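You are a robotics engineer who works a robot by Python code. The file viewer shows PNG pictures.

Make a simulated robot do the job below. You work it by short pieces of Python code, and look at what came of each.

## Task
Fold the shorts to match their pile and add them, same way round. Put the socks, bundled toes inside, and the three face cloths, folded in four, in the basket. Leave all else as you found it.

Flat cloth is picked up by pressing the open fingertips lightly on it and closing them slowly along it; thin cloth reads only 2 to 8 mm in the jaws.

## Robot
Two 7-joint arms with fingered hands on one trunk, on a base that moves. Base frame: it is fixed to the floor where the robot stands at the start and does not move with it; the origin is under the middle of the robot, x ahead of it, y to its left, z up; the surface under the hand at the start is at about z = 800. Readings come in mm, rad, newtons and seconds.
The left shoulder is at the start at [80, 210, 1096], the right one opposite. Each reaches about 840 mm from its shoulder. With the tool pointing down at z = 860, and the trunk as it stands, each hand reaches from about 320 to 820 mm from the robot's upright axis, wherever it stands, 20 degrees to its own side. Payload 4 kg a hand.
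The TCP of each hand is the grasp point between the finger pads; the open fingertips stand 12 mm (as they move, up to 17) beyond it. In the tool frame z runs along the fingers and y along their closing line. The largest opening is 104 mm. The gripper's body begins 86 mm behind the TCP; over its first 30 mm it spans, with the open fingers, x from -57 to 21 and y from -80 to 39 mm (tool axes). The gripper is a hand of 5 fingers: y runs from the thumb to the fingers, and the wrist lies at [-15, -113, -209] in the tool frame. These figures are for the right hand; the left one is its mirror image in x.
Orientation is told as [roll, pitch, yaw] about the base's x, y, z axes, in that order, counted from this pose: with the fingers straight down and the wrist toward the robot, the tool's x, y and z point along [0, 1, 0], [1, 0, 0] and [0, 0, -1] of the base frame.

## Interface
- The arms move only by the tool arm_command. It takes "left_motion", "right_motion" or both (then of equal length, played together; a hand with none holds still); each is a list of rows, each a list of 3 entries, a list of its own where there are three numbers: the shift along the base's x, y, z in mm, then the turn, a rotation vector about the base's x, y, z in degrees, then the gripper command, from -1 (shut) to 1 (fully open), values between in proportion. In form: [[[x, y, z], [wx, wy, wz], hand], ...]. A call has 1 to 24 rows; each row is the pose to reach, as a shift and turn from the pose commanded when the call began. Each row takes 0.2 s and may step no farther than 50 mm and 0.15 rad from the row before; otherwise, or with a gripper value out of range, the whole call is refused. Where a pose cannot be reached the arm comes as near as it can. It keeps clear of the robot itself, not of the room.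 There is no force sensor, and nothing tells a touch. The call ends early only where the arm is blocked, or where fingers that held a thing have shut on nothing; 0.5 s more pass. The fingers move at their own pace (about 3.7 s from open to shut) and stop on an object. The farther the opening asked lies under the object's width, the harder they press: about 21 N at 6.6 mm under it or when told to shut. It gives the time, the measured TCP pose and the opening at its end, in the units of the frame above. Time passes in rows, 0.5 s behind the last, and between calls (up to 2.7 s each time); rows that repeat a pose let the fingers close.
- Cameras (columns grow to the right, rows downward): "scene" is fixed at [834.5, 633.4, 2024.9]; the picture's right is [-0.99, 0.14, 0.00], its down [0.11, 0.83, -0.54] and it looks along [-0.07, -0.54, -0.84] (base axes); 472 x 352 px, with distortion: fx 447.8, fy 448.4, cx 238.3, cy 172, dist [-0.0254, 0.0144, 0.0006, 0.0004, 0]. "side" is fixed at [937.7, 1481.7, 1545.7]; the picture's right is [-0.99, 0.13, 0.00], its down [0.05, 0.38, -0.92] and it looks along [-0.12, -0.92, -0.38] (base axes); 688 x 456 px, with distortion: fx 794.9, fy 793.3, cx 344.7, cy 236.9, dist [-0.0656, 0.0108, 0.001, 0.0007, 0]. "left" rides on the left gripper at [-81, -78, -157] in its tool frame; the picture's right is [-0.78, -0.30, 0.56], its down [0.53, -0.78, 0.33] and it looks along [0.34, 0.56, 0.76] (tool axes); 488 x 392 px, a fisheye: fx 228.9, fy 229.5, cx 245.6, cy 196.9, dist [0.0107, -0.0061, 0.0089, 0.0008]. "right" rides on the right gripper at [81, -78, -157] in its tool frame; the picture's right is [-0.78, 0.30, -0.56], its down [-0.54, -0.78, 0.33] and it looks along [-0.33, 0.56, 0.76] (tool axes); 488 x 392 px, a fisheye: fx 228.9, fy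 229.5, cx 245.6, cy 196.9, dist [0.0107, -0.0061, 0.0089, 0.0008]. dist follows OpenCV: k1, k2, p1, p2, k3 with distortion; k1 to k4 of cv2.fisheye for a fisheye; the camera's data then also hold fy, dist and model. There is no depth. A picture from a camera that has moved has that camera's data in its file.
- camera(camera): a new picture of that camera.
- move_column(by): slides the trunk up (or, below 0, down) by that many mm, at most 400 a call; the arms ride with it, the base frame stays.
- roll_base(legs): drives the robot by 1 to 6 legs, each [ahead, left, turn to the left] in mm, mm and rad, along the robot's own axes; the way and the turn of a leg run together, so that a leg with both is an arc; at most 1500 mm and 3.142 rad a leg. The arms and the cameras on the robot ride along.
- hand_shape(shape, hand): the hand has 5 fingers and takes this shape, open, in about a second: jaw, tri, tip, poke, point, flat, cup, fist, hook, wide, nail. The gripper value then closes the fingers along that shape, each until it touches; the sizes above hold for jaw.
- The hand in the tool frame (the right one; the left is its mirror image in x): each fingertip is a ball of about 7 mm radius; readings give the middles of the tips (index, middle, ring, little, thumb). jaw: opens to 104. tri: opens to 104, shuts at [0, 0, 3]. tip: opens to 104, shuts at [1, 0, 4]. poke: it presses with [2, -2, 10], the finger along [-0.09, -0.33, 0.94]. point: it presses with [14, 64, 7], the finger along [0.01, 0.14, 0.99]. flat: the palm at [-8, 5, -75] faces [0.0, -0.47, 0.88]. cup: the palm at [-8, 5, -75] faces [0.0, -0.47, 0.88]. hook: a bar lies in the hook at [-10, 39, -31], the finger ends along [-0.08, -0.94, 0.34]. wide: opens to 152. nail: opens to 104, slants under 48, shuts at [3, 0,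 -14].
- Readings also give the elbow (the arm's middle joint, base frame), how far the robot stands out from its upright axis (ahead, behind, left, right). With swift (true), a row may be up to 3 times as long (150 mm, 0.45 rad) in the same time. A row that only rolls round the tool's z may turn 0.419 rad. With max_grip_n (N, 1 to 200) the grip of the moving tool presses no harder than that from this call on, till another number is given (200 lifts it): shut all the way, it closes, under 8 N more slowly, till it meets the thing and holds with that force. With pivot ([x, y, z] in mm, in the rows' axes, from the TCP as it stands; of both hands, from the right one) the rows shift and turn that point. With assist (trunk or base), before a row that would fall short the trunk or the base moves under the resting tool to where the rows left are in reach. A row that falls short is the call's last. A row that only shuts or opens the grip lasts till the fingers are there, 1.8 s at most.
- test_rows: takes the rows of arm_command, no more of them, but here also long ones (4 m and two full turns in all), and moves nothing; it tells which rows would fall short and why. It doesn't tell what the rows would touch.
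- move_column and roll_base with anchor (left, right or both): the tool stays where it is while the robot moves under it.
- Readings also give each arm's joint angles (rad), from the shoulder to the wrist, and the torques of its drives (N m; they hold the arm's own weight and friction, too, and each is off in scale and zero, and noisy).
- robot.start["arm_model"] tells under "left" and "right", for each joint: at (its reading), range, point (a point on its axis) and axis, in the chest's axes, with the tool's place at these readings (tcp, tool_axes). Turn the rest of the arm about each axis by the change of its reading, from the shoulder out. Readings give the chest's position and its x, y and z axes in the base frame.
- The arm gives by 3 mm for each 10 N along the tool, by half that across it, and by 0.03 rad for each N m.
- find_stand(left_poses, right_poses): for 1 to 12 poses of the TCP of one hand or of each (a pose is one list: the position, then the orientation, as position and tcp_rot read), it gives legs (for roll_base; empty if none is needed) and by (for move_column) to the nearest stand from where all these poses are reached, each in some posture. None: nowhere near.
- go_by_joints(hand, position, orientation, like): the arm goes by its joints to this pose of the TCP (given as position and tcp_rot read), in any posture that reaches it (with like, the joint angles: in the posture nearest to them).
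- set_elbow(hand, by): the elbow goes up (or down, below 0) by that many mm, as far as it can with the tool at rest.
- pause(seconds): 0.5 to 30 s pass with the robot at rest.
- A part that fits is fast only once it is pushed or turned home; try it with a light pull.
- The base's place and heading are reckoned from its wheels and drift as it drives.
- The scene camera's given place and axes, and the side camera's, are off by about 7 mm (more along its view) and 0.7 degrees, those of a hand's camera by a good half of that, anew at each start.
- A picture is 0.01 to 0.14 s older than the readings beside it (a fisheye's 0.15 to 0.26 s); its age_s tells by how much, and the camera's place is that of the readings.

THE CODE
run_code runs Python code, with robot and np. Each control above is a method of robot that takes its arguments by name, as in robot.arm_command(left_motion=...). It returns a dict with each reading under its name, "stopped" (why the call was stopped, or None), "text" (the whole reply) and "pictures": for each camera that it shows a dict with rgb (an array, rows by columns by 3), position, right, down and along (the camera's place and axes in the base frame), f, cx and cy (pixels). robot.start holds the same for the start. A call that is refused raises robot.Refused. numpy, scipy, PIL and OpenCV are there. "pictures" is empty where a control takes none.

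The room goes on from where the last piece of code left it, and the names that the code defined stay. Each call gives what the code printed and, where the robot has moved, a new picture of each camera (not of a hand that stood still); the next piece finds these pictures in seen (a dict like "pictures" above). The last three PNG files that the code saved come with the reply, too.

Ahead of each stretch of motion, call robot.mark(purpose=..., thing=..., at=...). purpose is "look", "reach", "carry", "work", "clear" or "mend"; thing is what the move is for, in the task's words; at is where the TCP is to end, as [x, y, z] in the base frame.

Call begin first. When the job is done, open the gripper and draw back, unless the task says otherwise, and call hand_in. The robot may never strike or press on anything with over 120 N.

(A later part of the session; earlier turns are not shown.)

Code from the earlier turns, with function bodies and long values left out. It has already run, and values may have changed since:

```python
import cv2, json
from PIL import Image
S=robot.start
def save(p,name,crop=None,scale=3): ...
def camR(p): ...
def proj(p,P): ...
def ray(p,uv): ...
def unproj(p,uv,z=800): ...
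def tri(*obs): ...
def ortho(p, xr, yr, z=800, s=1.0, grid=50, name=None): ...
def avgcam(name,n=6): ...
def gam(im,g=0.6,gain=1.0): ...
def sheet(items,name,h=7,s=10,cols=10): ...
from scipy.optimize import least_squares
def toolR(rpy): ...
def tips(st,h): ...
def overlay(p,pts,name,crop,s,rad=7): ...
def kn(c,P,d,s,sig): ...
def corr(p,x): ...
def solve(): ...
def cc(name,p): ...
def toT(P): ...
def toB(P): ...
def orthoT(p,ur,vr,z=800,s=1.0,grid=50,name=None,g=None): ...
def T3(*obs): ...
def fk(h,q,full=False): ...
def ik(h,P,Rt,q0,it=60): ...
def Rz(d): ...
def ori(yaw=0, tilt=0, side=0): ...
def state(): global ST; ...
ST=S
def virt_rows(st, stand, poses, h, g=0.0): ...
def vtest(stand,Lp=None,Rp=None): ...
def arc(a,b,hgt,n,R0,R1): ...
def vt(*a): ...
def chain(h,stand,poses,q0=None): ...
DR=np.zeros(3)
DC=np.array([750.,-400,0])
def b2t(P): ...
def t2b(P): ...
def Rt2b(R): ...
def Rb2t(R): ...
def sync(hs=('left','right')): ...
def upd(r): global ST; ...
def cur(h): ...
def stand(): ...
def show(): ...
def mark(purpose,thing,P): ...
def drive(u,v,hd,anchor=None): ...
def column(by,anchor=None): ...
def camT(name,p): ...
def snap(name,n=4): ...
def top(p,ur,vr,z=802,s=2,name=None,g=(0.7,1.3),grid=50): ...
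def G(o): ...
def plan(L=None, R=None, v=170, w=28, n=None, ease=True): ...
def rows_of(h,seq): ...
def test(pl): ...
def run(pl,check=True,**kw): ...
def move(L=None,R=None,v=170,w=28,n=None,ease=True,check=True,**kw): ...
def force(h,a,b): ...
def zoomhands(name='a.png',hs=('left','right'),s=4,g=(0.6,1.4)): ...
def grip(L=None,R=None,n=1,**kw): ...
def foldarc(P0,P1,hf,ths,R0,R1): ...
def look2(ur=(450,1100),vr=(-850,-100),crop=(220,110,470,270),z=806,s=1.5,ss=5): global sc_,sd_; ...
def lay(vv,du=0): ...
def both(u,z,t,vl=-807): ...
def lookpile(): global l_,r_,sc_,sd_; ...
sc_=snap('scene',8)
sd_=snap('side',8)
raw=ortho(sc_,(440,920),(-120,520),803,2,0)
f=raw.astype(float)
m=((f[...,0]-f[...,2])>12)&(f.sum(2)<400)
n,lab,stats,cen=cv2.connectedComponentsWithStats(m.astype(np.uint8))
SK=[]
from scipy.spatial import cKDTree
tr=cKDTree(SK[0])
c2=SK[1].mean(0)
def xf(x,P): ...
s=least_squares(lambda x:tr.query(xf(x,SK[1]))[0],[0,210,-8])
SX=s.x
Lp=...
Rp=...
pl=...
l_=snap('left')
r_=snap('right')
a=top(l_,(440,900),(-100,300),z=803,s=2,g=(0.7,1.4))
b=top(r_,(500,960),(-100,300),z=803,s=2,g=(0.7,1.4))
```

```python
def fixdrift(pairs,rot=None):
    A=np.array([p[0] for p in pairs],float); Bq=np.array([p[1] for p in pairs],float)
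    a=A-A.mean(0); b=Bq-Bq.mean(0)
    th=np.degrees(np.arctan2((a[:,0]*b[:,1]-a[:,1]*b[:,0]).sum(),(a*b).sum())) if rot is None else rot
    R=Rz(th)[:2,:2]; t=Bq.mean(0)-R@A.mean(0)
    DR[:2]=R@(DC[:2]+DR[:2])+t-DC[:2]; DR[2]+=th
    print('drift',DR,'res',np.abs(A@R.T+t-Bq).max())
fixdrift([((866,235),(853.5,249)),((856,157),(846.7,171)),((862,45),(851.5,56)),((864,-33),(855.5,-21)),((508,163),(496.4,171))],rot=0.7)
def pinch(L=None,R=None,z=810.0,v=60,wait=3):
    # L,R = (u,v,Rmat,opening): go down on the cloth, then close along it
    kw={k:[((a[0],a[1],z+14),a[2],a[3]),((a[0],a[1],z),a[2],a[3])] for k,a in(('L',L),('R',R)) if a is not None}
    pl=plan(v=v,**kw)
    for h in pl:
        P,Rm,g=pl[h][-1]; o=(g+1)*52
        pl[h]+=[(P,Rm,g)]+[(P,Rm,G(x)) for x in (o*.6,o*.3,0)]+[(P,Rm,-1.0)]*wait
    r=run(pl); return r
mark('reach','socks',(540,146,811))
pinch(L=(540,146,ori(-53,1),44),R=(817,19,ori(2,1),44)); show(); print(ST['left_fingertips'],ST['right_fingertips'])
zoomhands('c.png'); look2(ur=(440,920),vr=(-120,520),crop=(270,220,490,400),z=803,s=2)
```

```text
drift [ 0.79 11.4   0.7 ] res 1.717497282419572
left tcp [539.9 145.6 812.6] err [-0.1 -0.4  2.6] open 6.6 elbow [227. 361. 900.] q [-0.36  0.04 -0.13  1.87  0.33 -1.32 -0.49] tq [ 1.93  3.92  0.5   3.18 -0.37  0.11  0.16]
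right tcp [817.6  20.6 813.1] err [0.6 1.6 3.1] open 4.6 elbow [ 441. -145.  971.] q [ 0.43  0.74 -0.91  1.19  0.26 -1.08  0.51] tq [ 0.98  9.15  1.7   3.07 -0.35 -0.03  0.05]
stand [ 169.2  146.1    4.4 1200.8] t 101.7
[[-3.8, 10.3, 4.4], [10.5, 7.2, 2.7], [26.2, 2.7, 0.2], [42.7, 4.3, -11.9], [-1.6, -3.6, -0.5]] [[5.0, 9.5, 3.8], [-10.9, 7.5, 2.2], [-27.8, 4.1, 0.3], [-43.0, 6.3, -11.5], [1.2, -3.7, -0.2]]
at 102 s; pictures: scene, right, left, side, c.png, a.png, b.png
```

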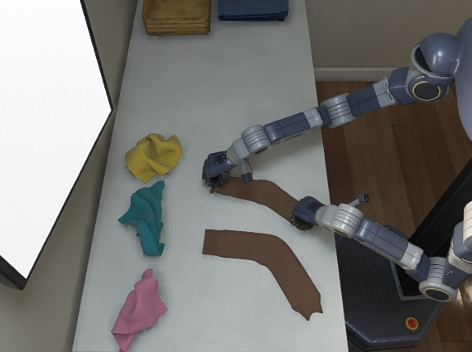

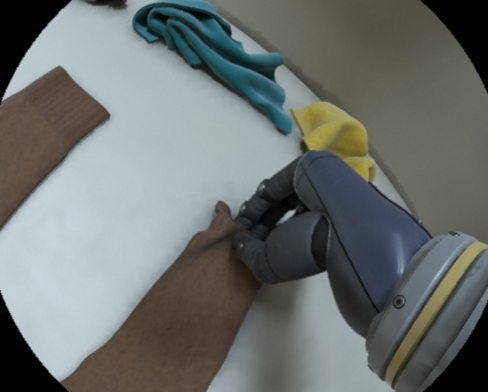

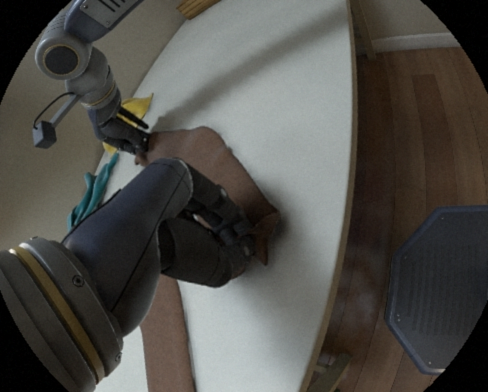

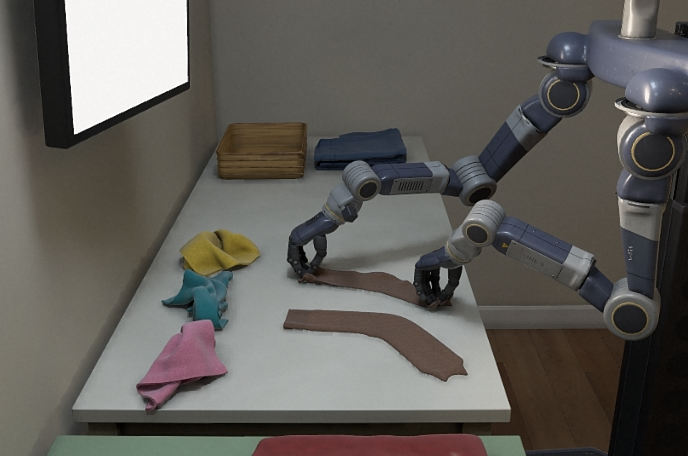

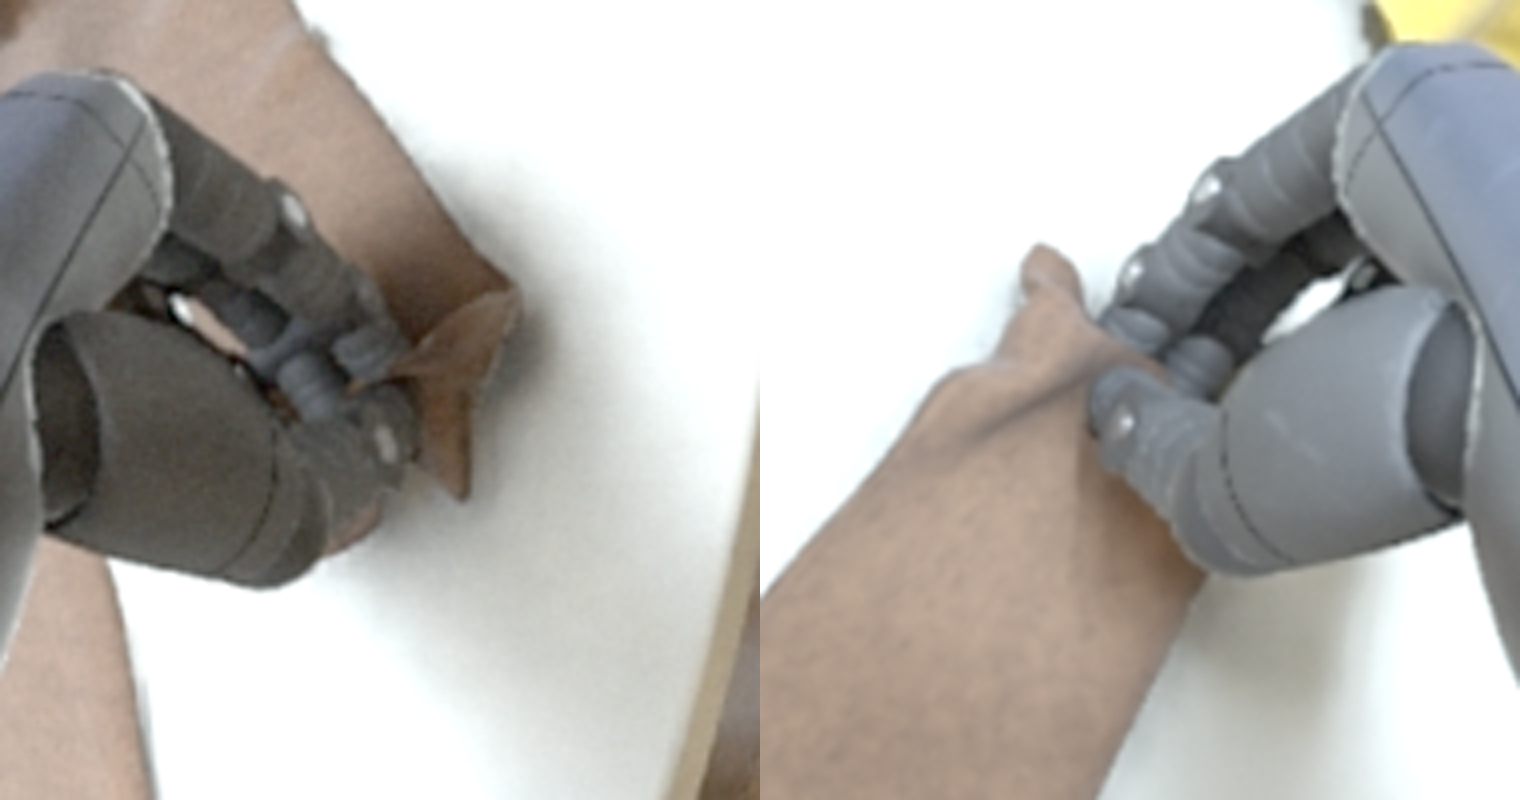

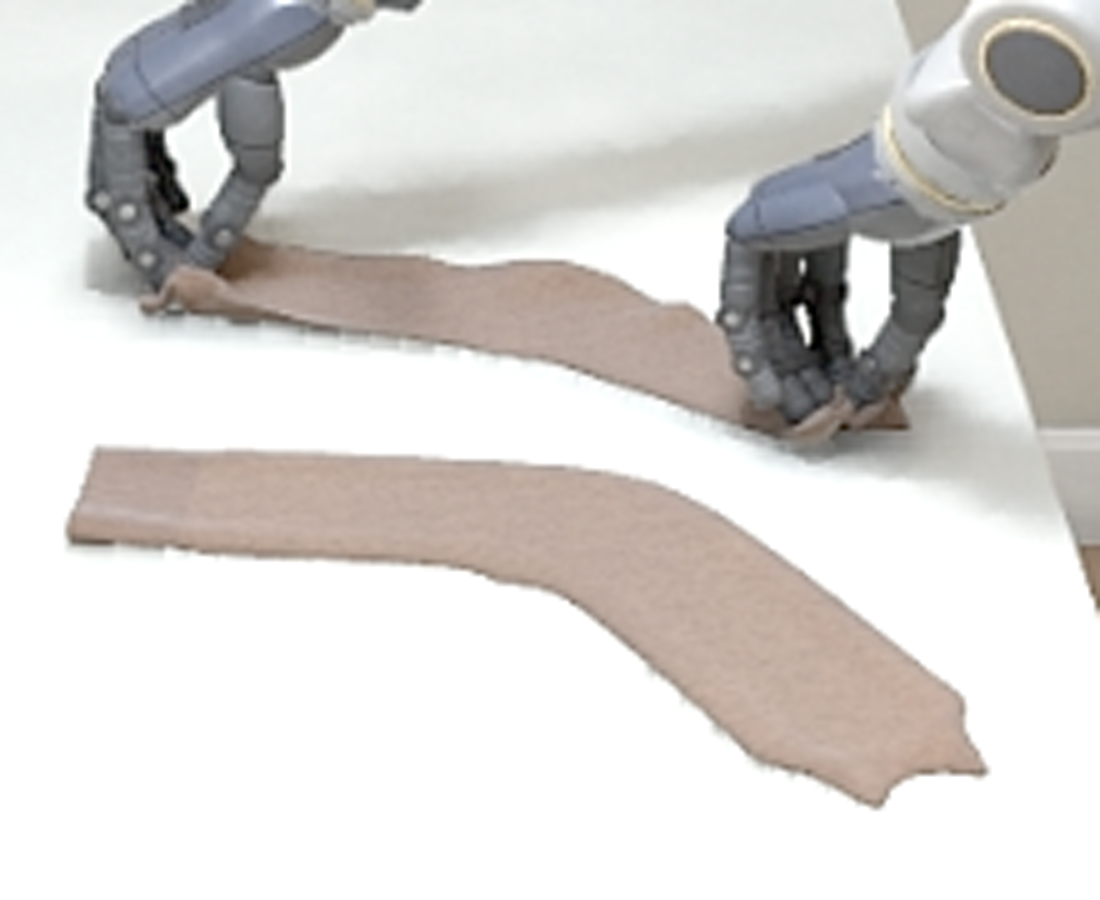

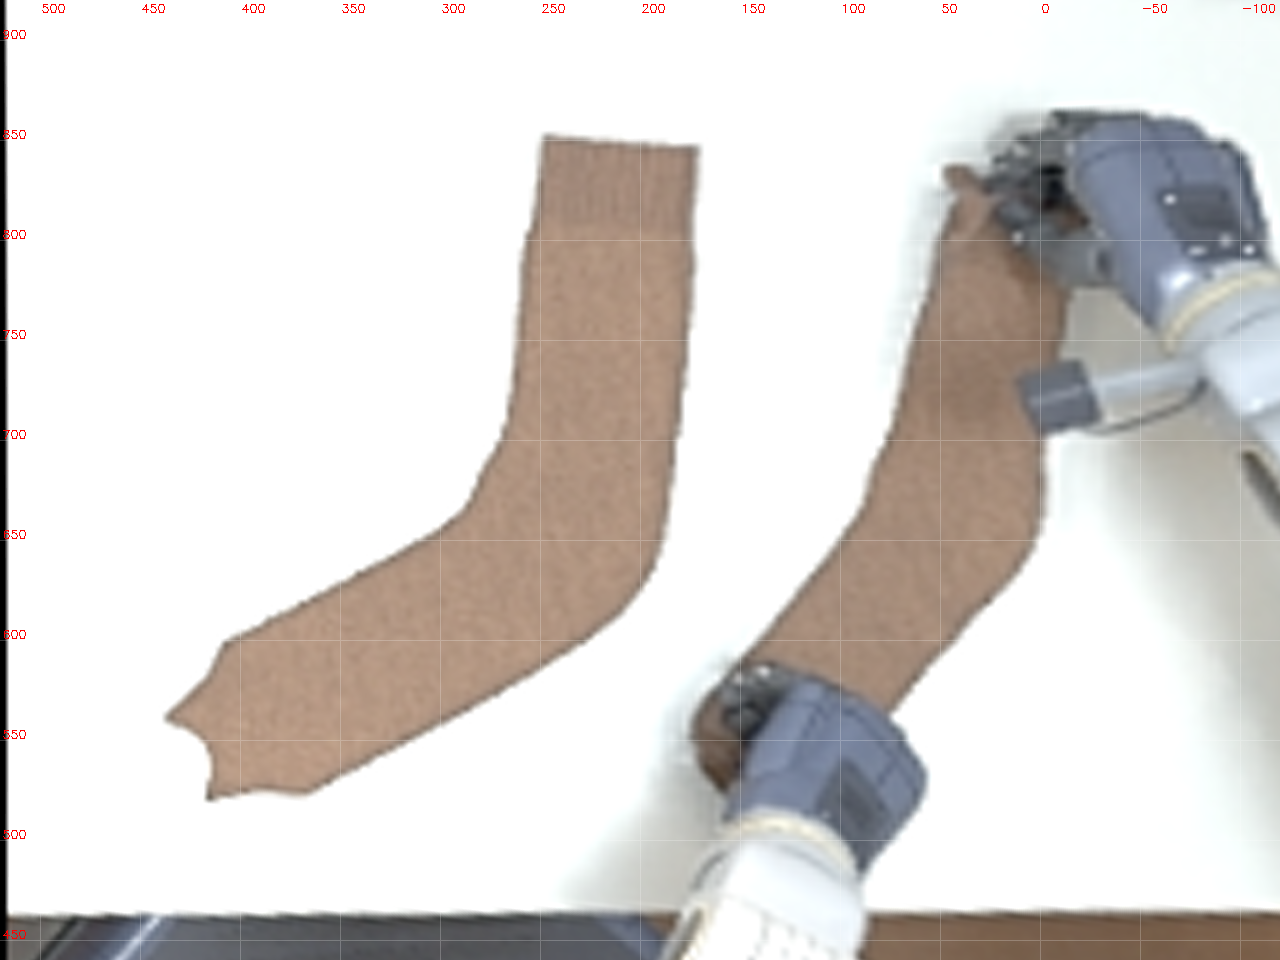

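```python
fl,fr=xf(SX,np.array([[553,128.4],[795,18]])); print(fl,fr)
nn=np.array([0.556,0.831])
def P3(p,z): return (p[0],p[1],z)
mark('carry','socks',P3(fl,818))
Lw=[((548,150,845),),((541,215,895),ori(-57,1)),(P3(fl-72*nn,900),ori(-62,1)),(P3(fl-32*nn,855),),(P3(fl,819),)]
Rw=[((800,32,845),),((774,82,895),ori(-2,1)),(P3(fr-72*nn,900),ori(-7,1)),(P3(fr-32*nn,855),),(P3(fr,819),)]
pl=plan(L=Lw,R=Rw,v=120); print(test(pl))
run(pl); show(); zoomhands('c.png'); look2(ur=(440,920),vr=(-20,520),crop=(270,250,490,400),z=805,s=2)
```

```text
[570.31 366.35] [792.   219.36]
every row is in reach
left tcp [570.7 366.8 818.9] err [ 0.4  0.4 -0.1] open 0.3 elbow [278. 362. 902.] q [ 0.14  0.21  0.2   1.72  0.64 -1.81 -1.3 ] tq [1.76 6.44 0.2  4.42 0.7  0.21 0.25]
right tcp [792.9 220.5 818.7] err [ 0.9  1.2 -0.3] open 2.0 elbow [ 494.  -21. 1009.] q [-0.17  0.92 -0.89  0.89  0.09 -1.25  1.11] tq [ 0.15 13.96  1.61  4.43 -0.65  0.45  0.13]
stand [ 169.3  146.1    4.4 1199.7] t 106.0
at 106 s; pictures: scene, right, left, side, c.png, a.png, b.png
```

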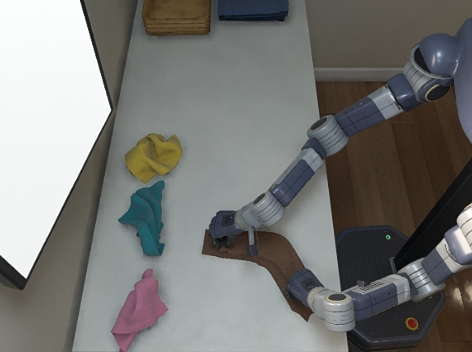

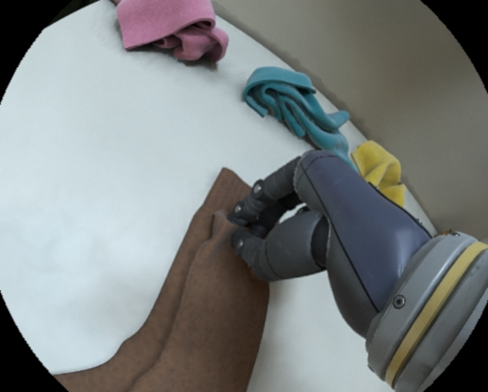

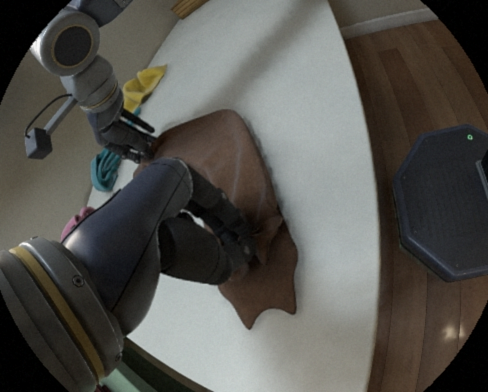

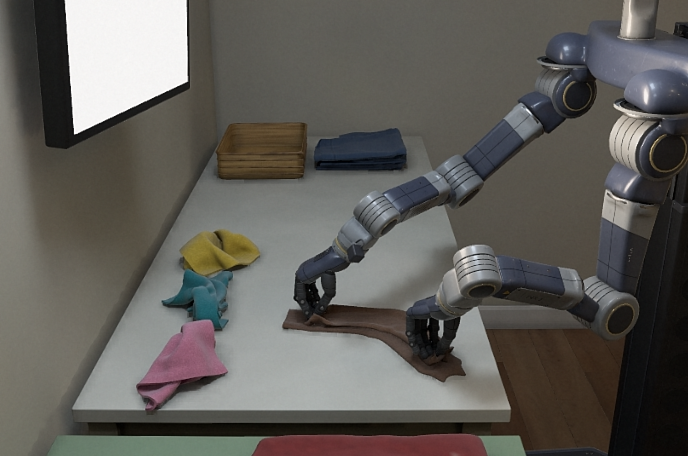

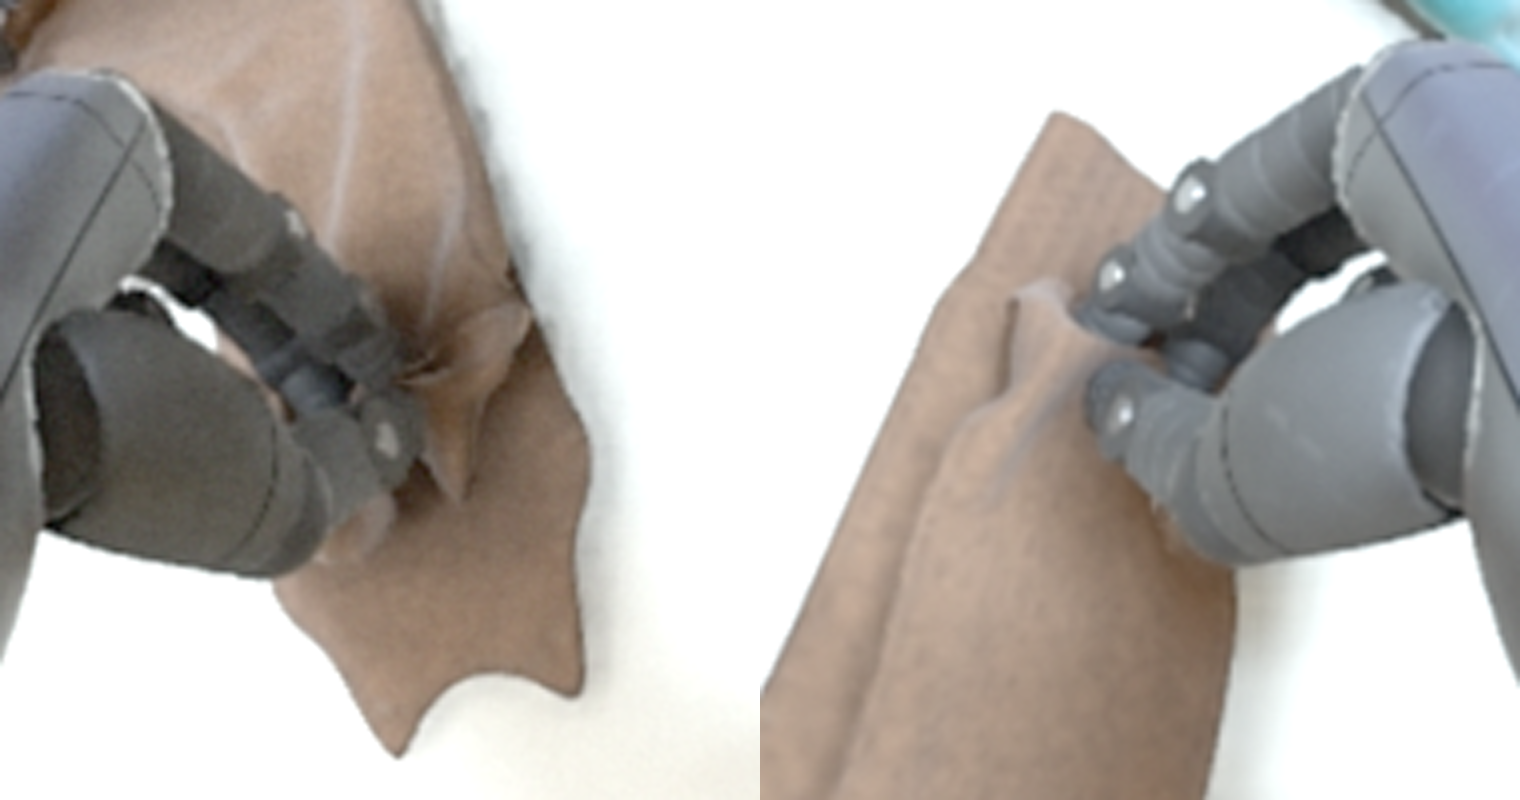

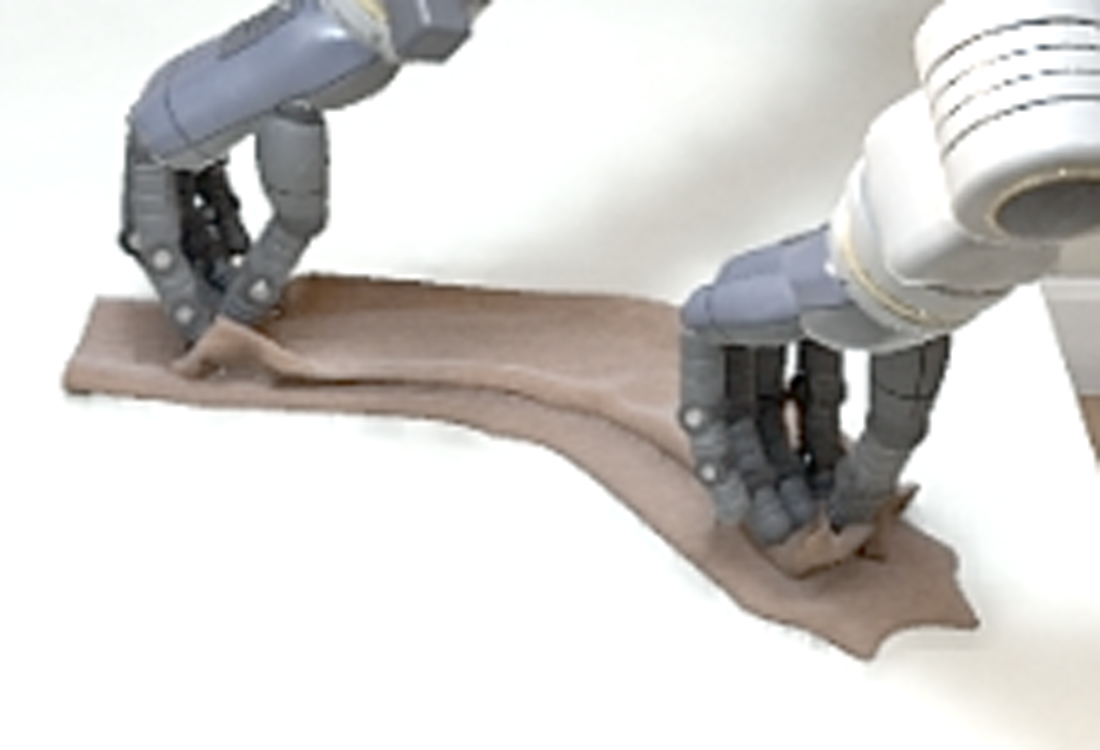

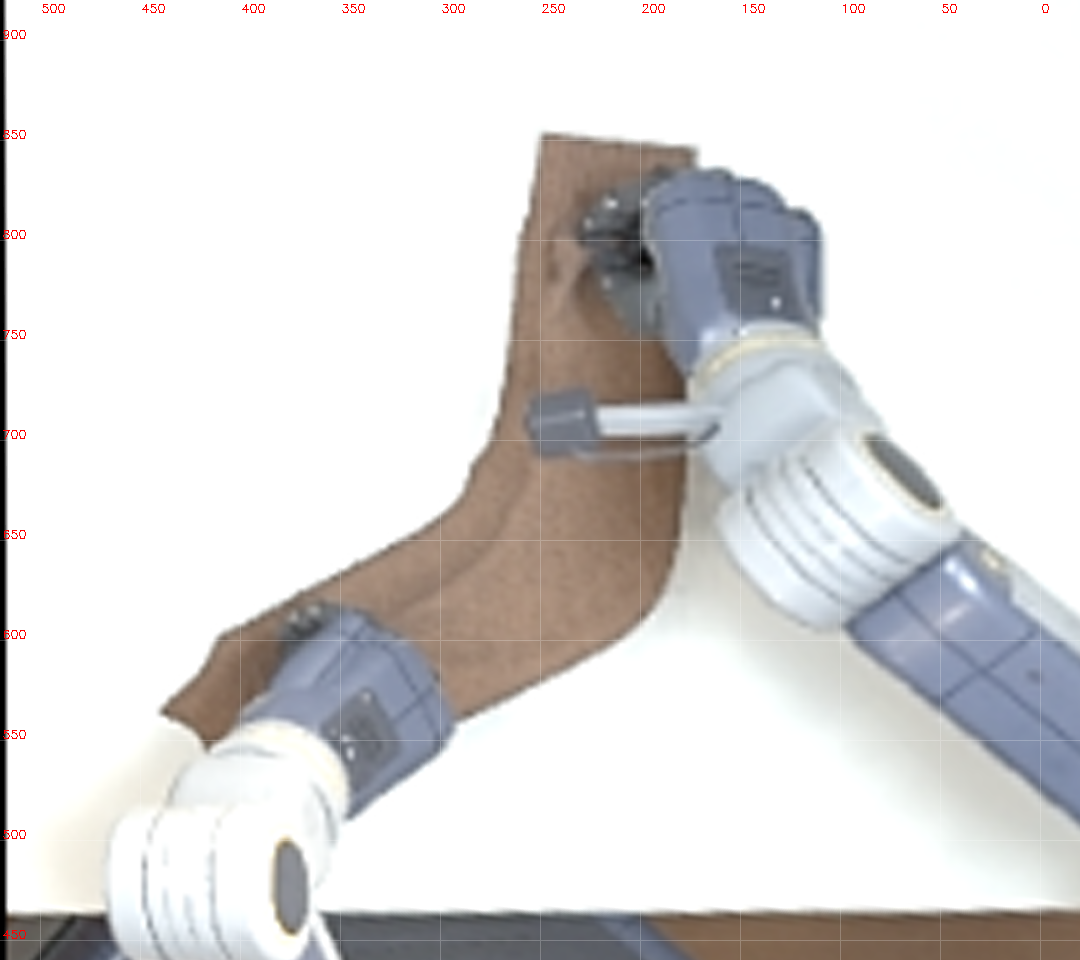

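```python
aL=np.array([-0.47,0.883]); aR=np.array([0.993,-0.122])
l1=fl+8*aL+5*nn; r1=fr+8*aR+6*nn
mark('clear','socks',P3(l1+22*aL,850))
pl=plan(L=[(P3(l1,819),),(P3(l1,814.5),)],R=[(P3(r1,819),),(P3(r1,814.5),)],v=40)
for h,p,a in(('left',l1,aL),('right',r1,aR)):
    Rm=pl[h][-1][1]
    pl[h]+=[(np.array(P3(p+a*22*t,814.5)),Rm,G(44*min(1,t+.15))) for t in np.linspace(0.125,1,8)]
    pl[h]+=[(np.array(P3(p+a*23,z)),Rm,G(46)) for z in(815,822,835,850)]
run(pl); show(); zoomhands('c.png'); look2(ur=(440,920),vr=(-20,520),crop=(270,250,490,400),z=805,s=2)
```

```text
left tcp [559.  398.3 849.9] err [ 0.5  0.4 -0.1] open 40.3 elbow [294. 369. 907.] q [ 0.22  0.27  0.24  1.77  0.66 -1.97 -1.32] tq [1.48 7.97 0.01 4.28 0.76 0.1  0.3 ]
right tcp [827.4 221.2 849.7] err [ 1.3  0.7 -0.3] open 45.9 elbow [ 512.   -8. 1038.] q [-0.2   1.04 -0.86  0.76  0.15 -1.22  1.04] tq [ 0.03 15.5   1.41  4.29 -0.62  0.59  0.05]
stand [ 169.3  146.1    4.4 1200.9] t 109.8
at 110 s; pictures: scene, right, left, side, c.png, a.png, b.png
```

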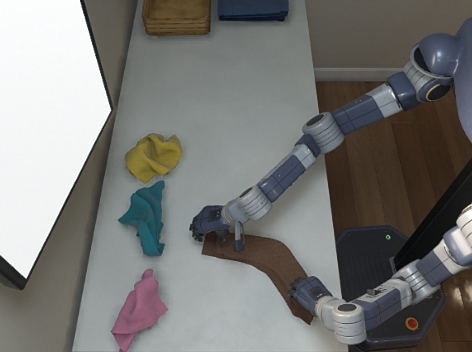

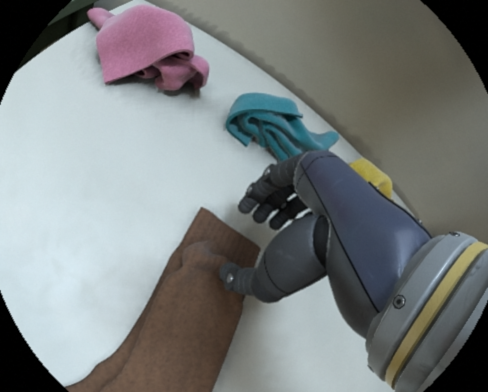

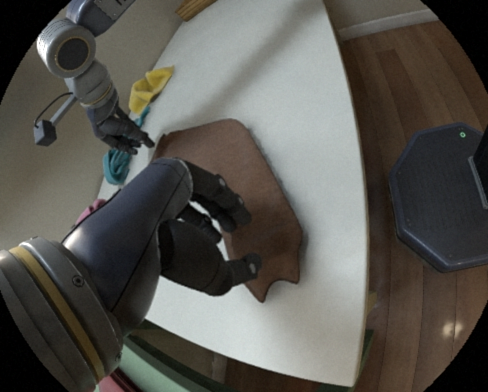

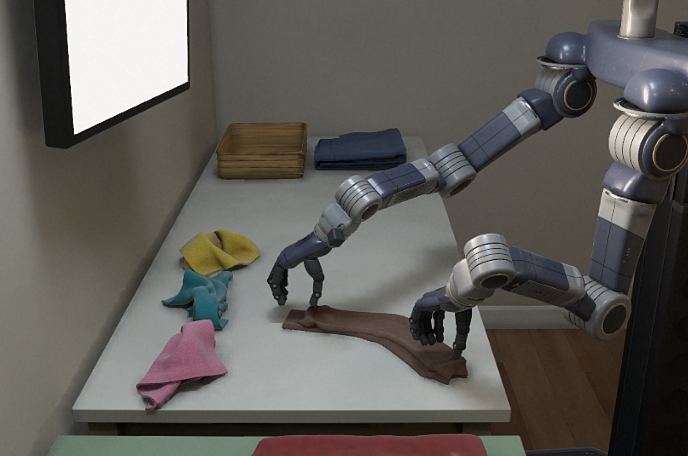

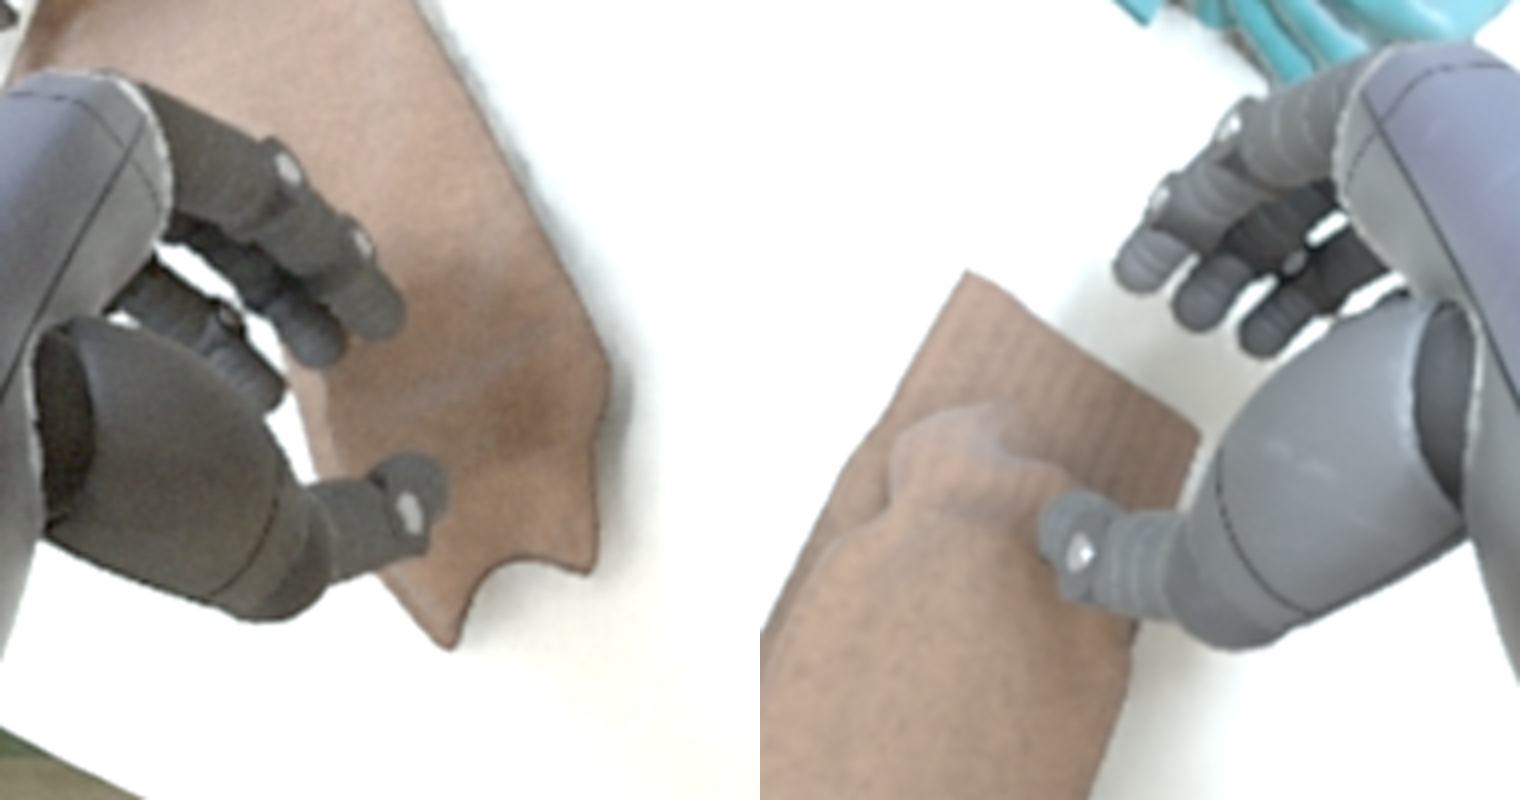

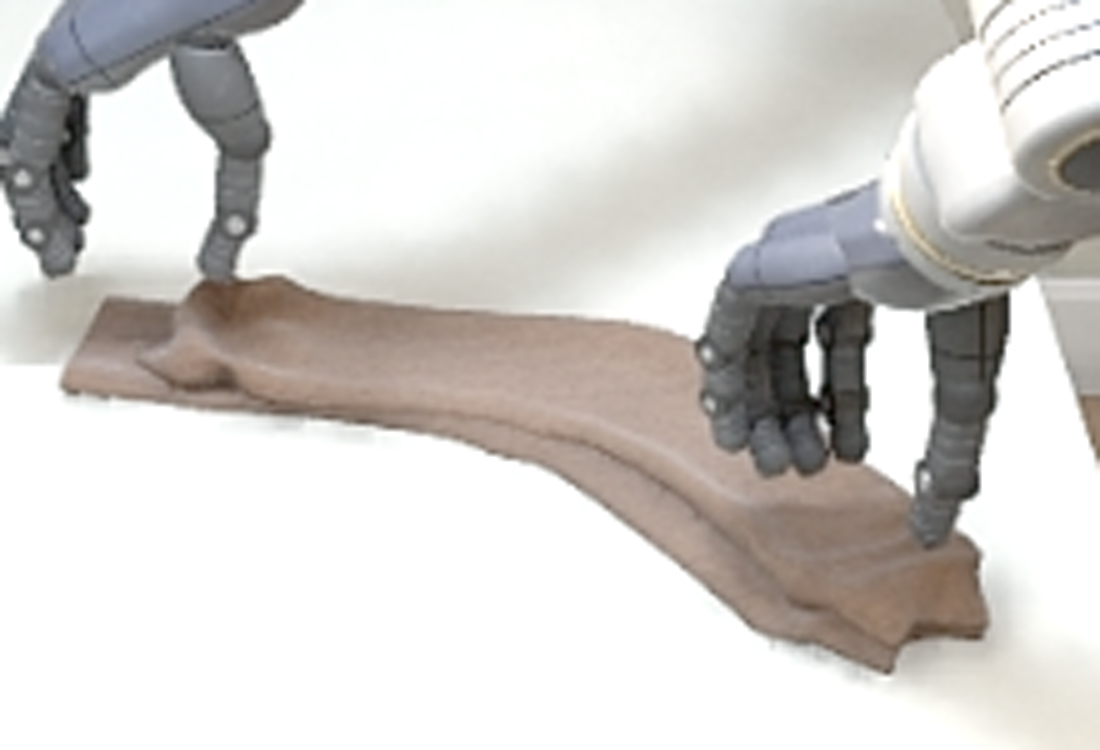

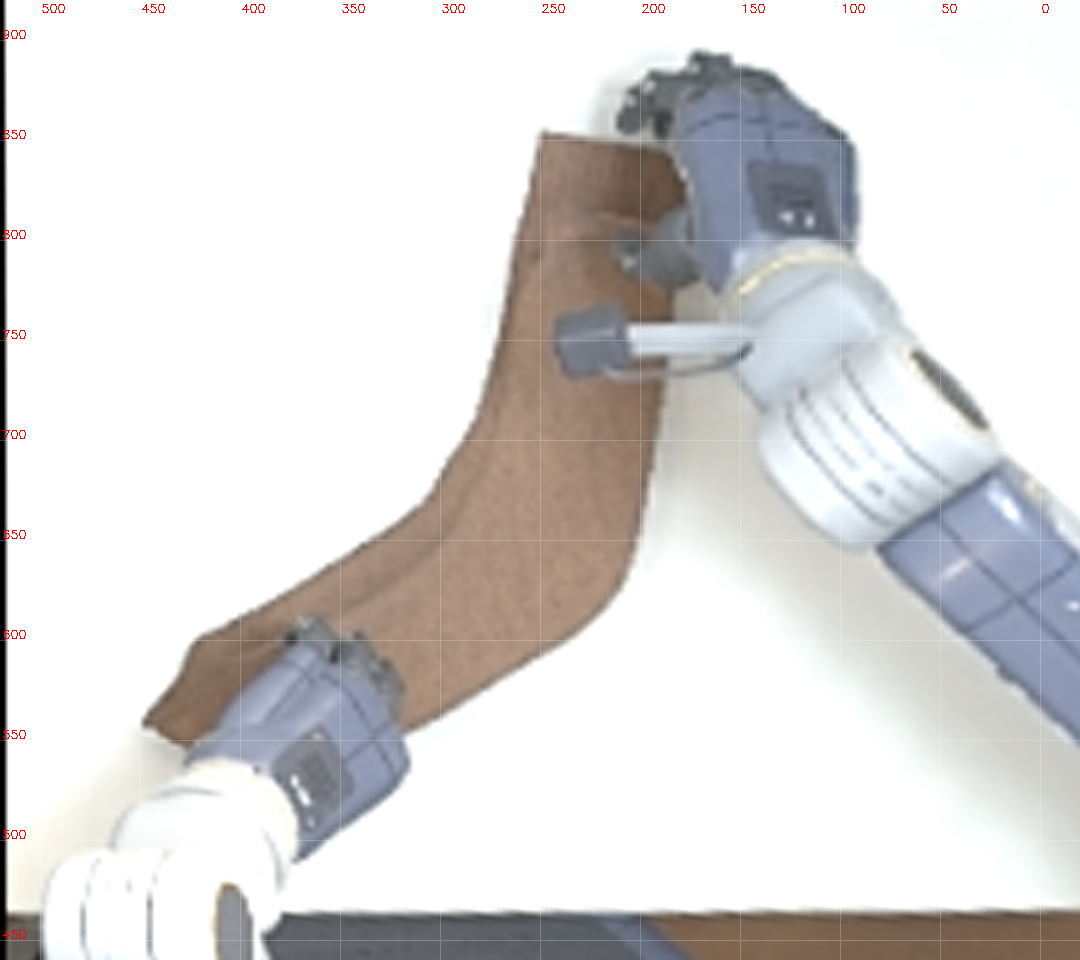

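```python
l_=snap('left')
a=top(l_,(480,720),(180,480),z=806,s=3,g=(0.7,1.4)); b=top(sd_,(480,720),(180,480),z=806,s=3,g=(0.7,1.4))
Image.fromarray(np.hstack([a,b])).save('a.png')
```

```text
at 110 s; pictures: a.png
```

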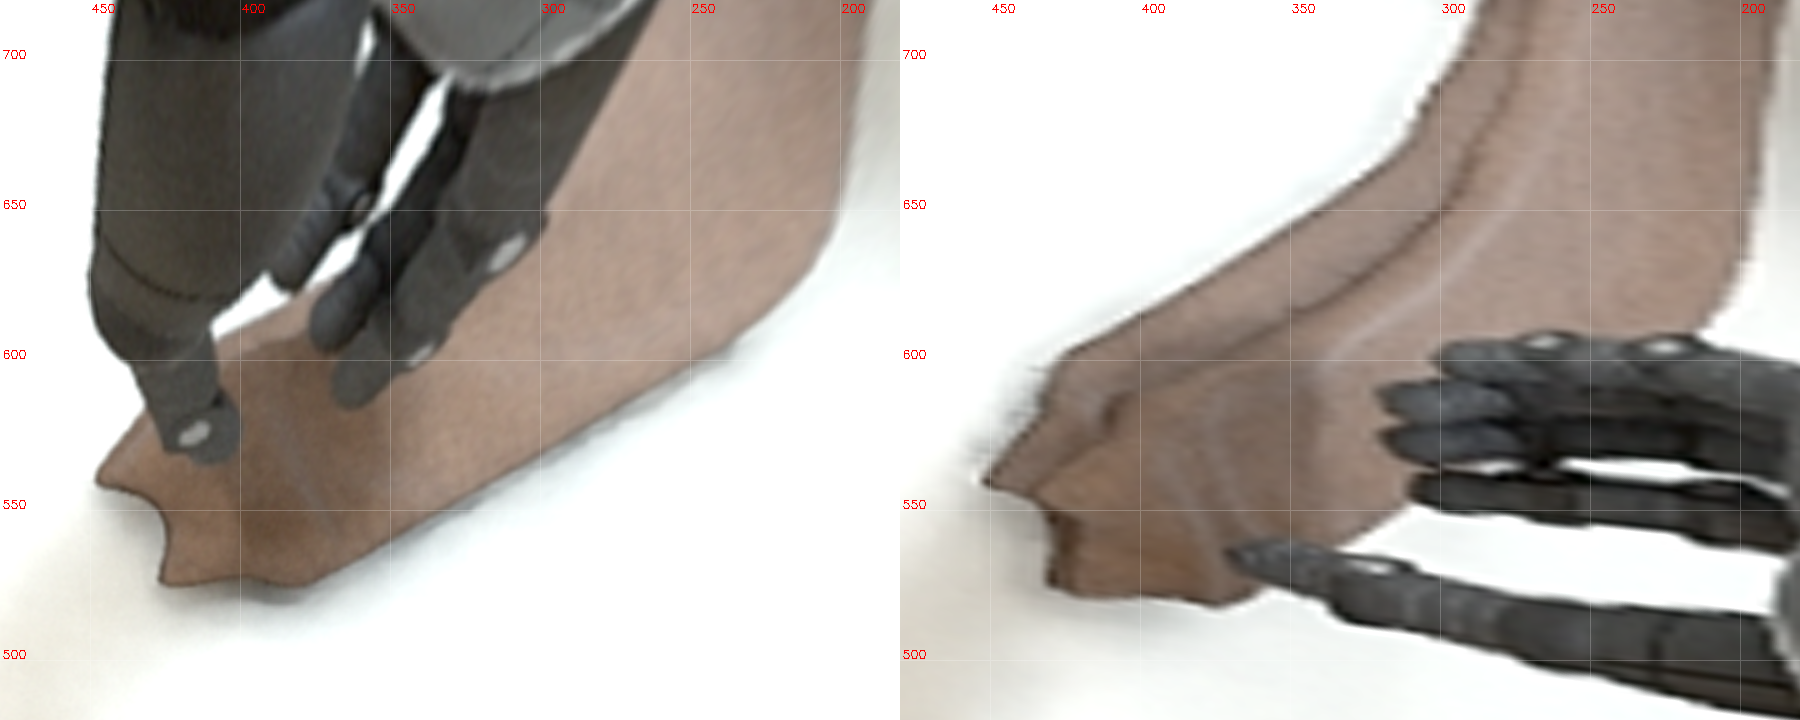

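```python
def gather(h,shift,o0,wait=3):
    # close while the TCP moves by shift, so that one side of the jaws stays where it is
    P,Rm=cur(h); n=int(np.ceil(o0/5.2))
    return [(P+np.array(shift)*min(1,max(0,(i-0.3)/n)),Rm,G(max(0,o0-(i+1)*5.6))) for i in range(1,n+2)]+[(P+np.array(shift),Rm,-1.0)]*wait
N0=np.array([541.,425]); dF=np.array([0.518,-0.855])
def ft(s,z): return P3(N0+s*dF,z)
mark('reach','socks',ft(36,811))
pl=plan(L=[(ft(36,830),ori(-59,1),44),(ft(36,811),)],R=[((825,160,880),ori(-3)),((810,70,890),ori(0))],v=150); run(pl); show()
run({'left':gather('left',np.r_[20*dF,0],44,wait=2)},check=False); show(); print(ST['left_fingertips'])
zoomhands('c.png',hs=('left',)); look2(ur=(440,920),vr=(-20,520),crop=(270,250,490,400),z=805,s=2)
```

```text
left tcp [560.4 394.1 814.2] err [ 0.8 -0.1  3.2] open 44.2 elbow [274. 363. 902.] q [ 0.2   0.2   0.24  1.72  0.65 -1.83 -1.34] tq [ 1.46  5.29 -0.01  3.09 -0.02  0.07  0.22]
right tcp [810.2  70.2 890. ] err [0.2 0.2 0. ] open 46.5 elbow [ 478. -126.  997.] q [ 0.29  0.87 -0.86  1.29  0.27 -1.35  0.63] tq [ 0.69 12.49  2.55  4.66 -0.46  0.73  0.11]
stand [ 169.3  146.1    4.4 1199.9] t 111.7
left tcp [571.5 377.4 814.6] err [1.5 0.3 3.6] open 0.0 elbow [275. 362. 902.] q [ 0.16  0.2   0.21  1.72  0.64 -1.79 -1.29] tq [ 1.28  3.83  0.01  2.08 -0.11 -0.34  0.19]
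right tcp [810.3  70.5 890. ] err [0.3 0.5 0. ] open 46.5 elbow [ 478. -125.  997.] q [ 0.29  0.87 -0.86  1.28  0.27 -1.35  0.63] tq [ 0.39 12.8   2.76  4.94 -0.48  0.81  0.13]
stand [ 169.3  146.1    4.4 1199.8] t 114.9
[[-6.9, 4.1, 4.2], [9.6, 2.8, 3.5], [28.3, 1.0, -0.7], [41.5, 2.4, -12.1], [1.7, -11.5, 4.0]]
at 115 s; pictures: scene, right, left, side, c.png, a.png, b.png
```

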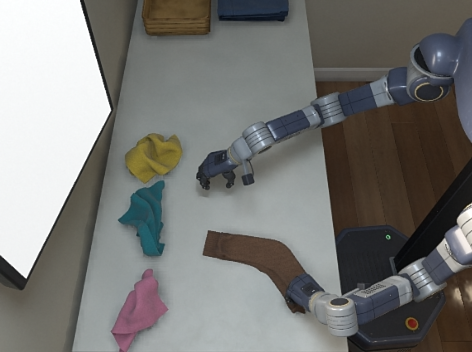

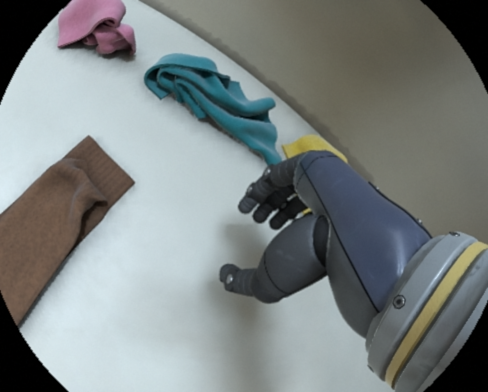

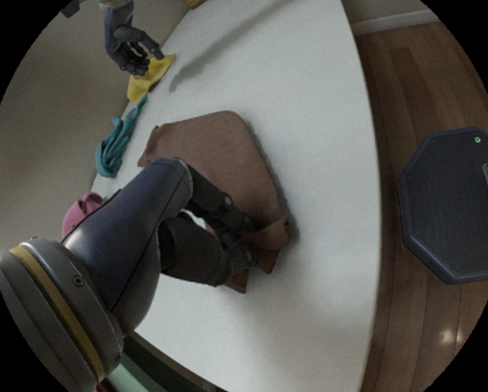

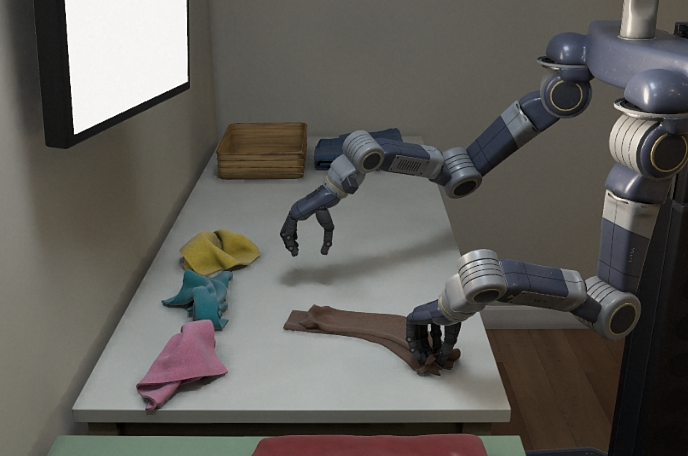

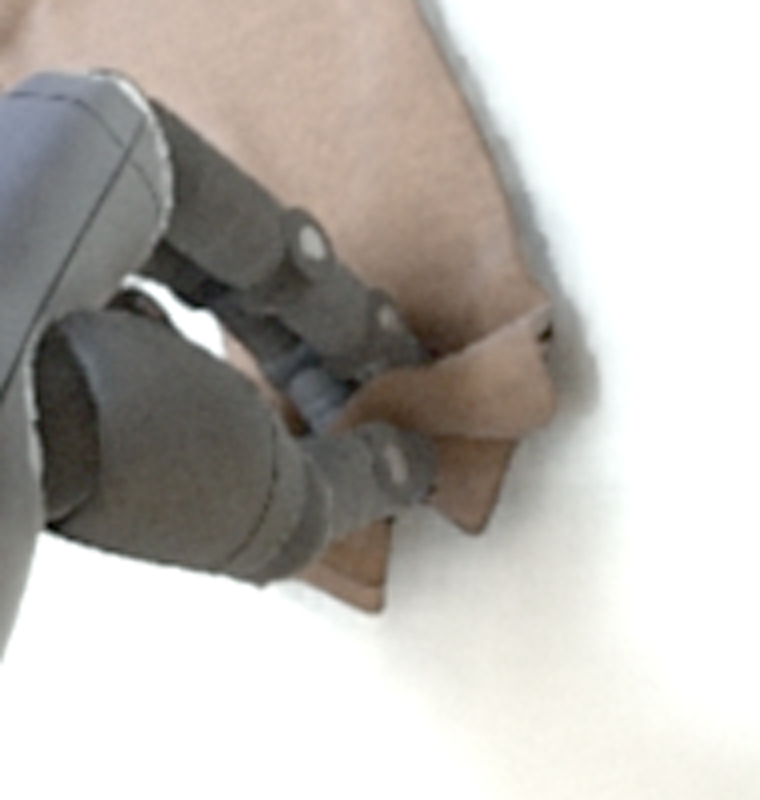

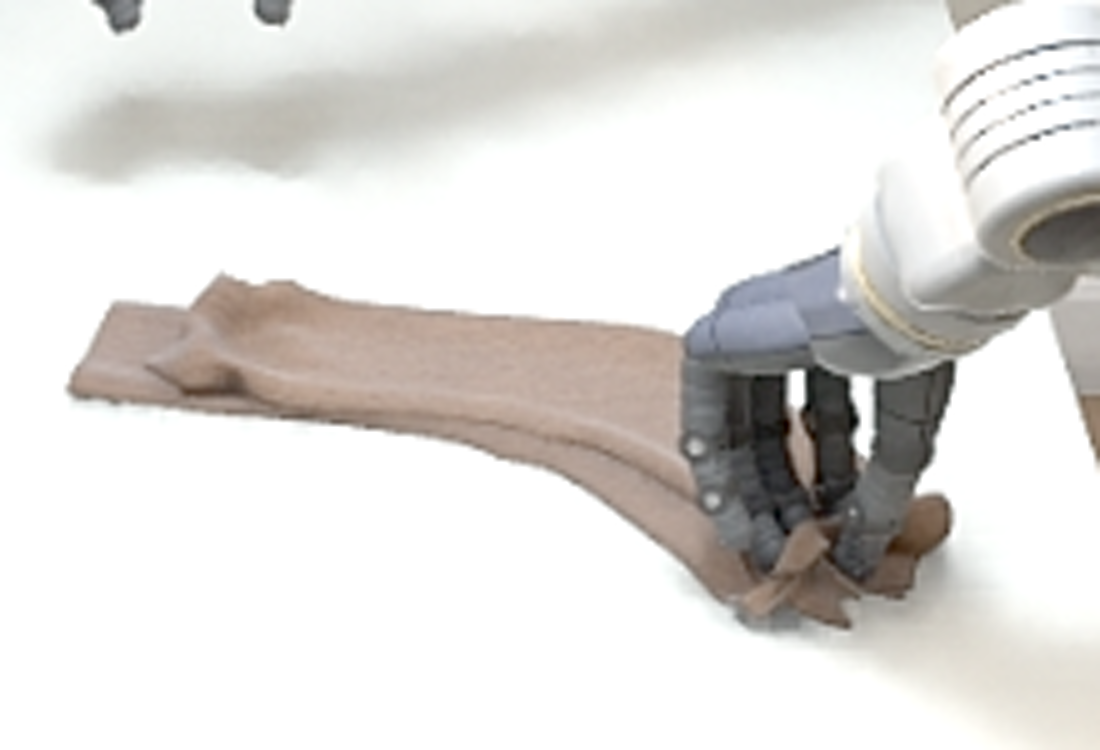

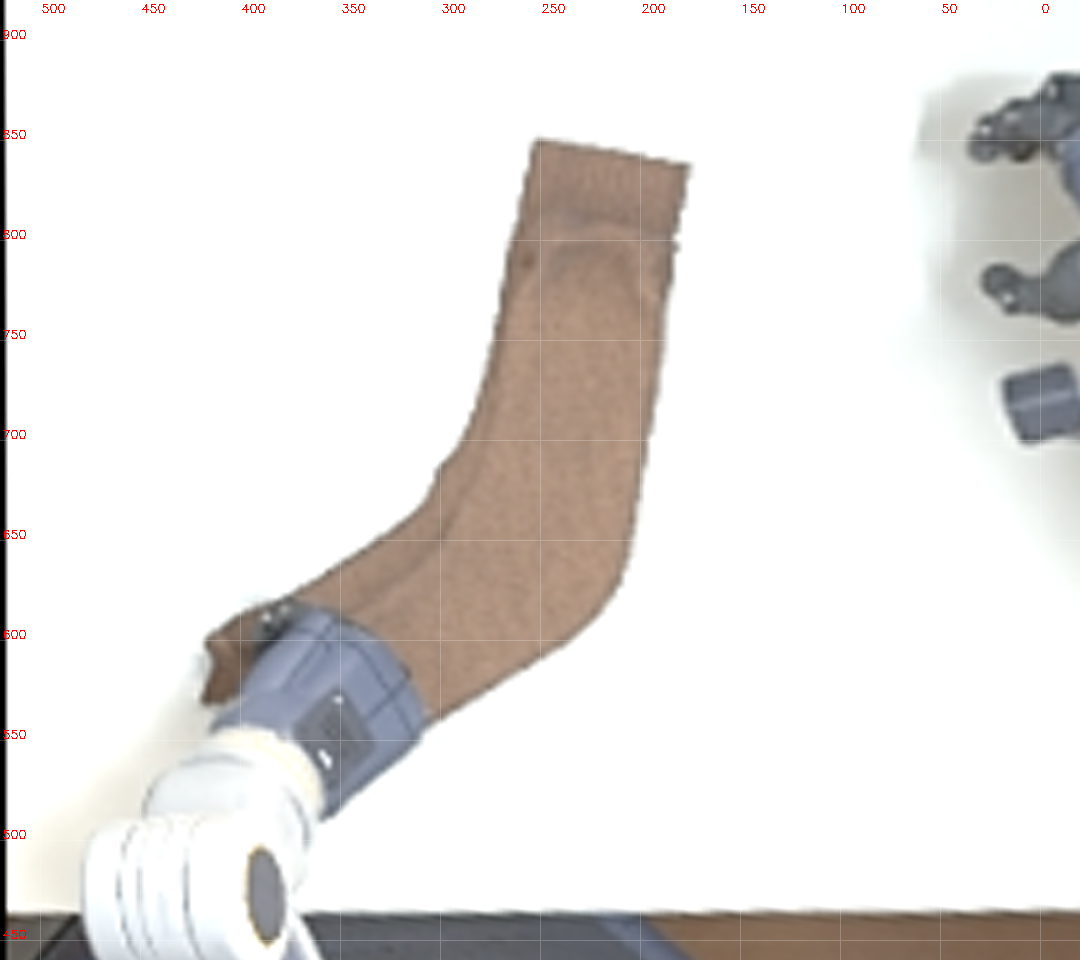

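```python
mark('work','socks',ft(158,830))
pl=plan(L=[(ft(66,835),ori(-59,-3)),(ft(100,860),ori(-59,-18)),(ft(135,853),ori(-59,-32)),(ft(160,832),ori(-59,-42))],v=90); print(test(pl))
run(pl); show(); zoomhands('c.png',hs=('left',)); look2(ur=(440,920),vr=(-20,520),crop=(290,270,490,400),z=805,s=2,ss=6)
```

```text
every row is in reach
left tcp [624.2 288.8 832.2] err [0.4 0.6 0.2] open 0.0 elbow [399. 337. 949.] q [-0.21  0.65 -0.17  1.26  0.05 -1.96 -0.73] tq [ 1.63 11.6   0.4   4.93 -0.06 -0.16  0.24]
right tcp [810.6  70.2 889.8] err [ 0.6  0.2 -0.2] open 46.5 elbow [ 477. -126.  997.] q [ 0.29  0.87 -0.86  1.29  0.27 -1.35  0.63] tq [ 0.81 12.62  2.5   4.8  -0.46  0.85  0.17]
stand [ 169.3  146.1    4.4 1199.7] t 118.3
at 119 s; pictures: scene, left, side, c.png, a.png, b.png
```

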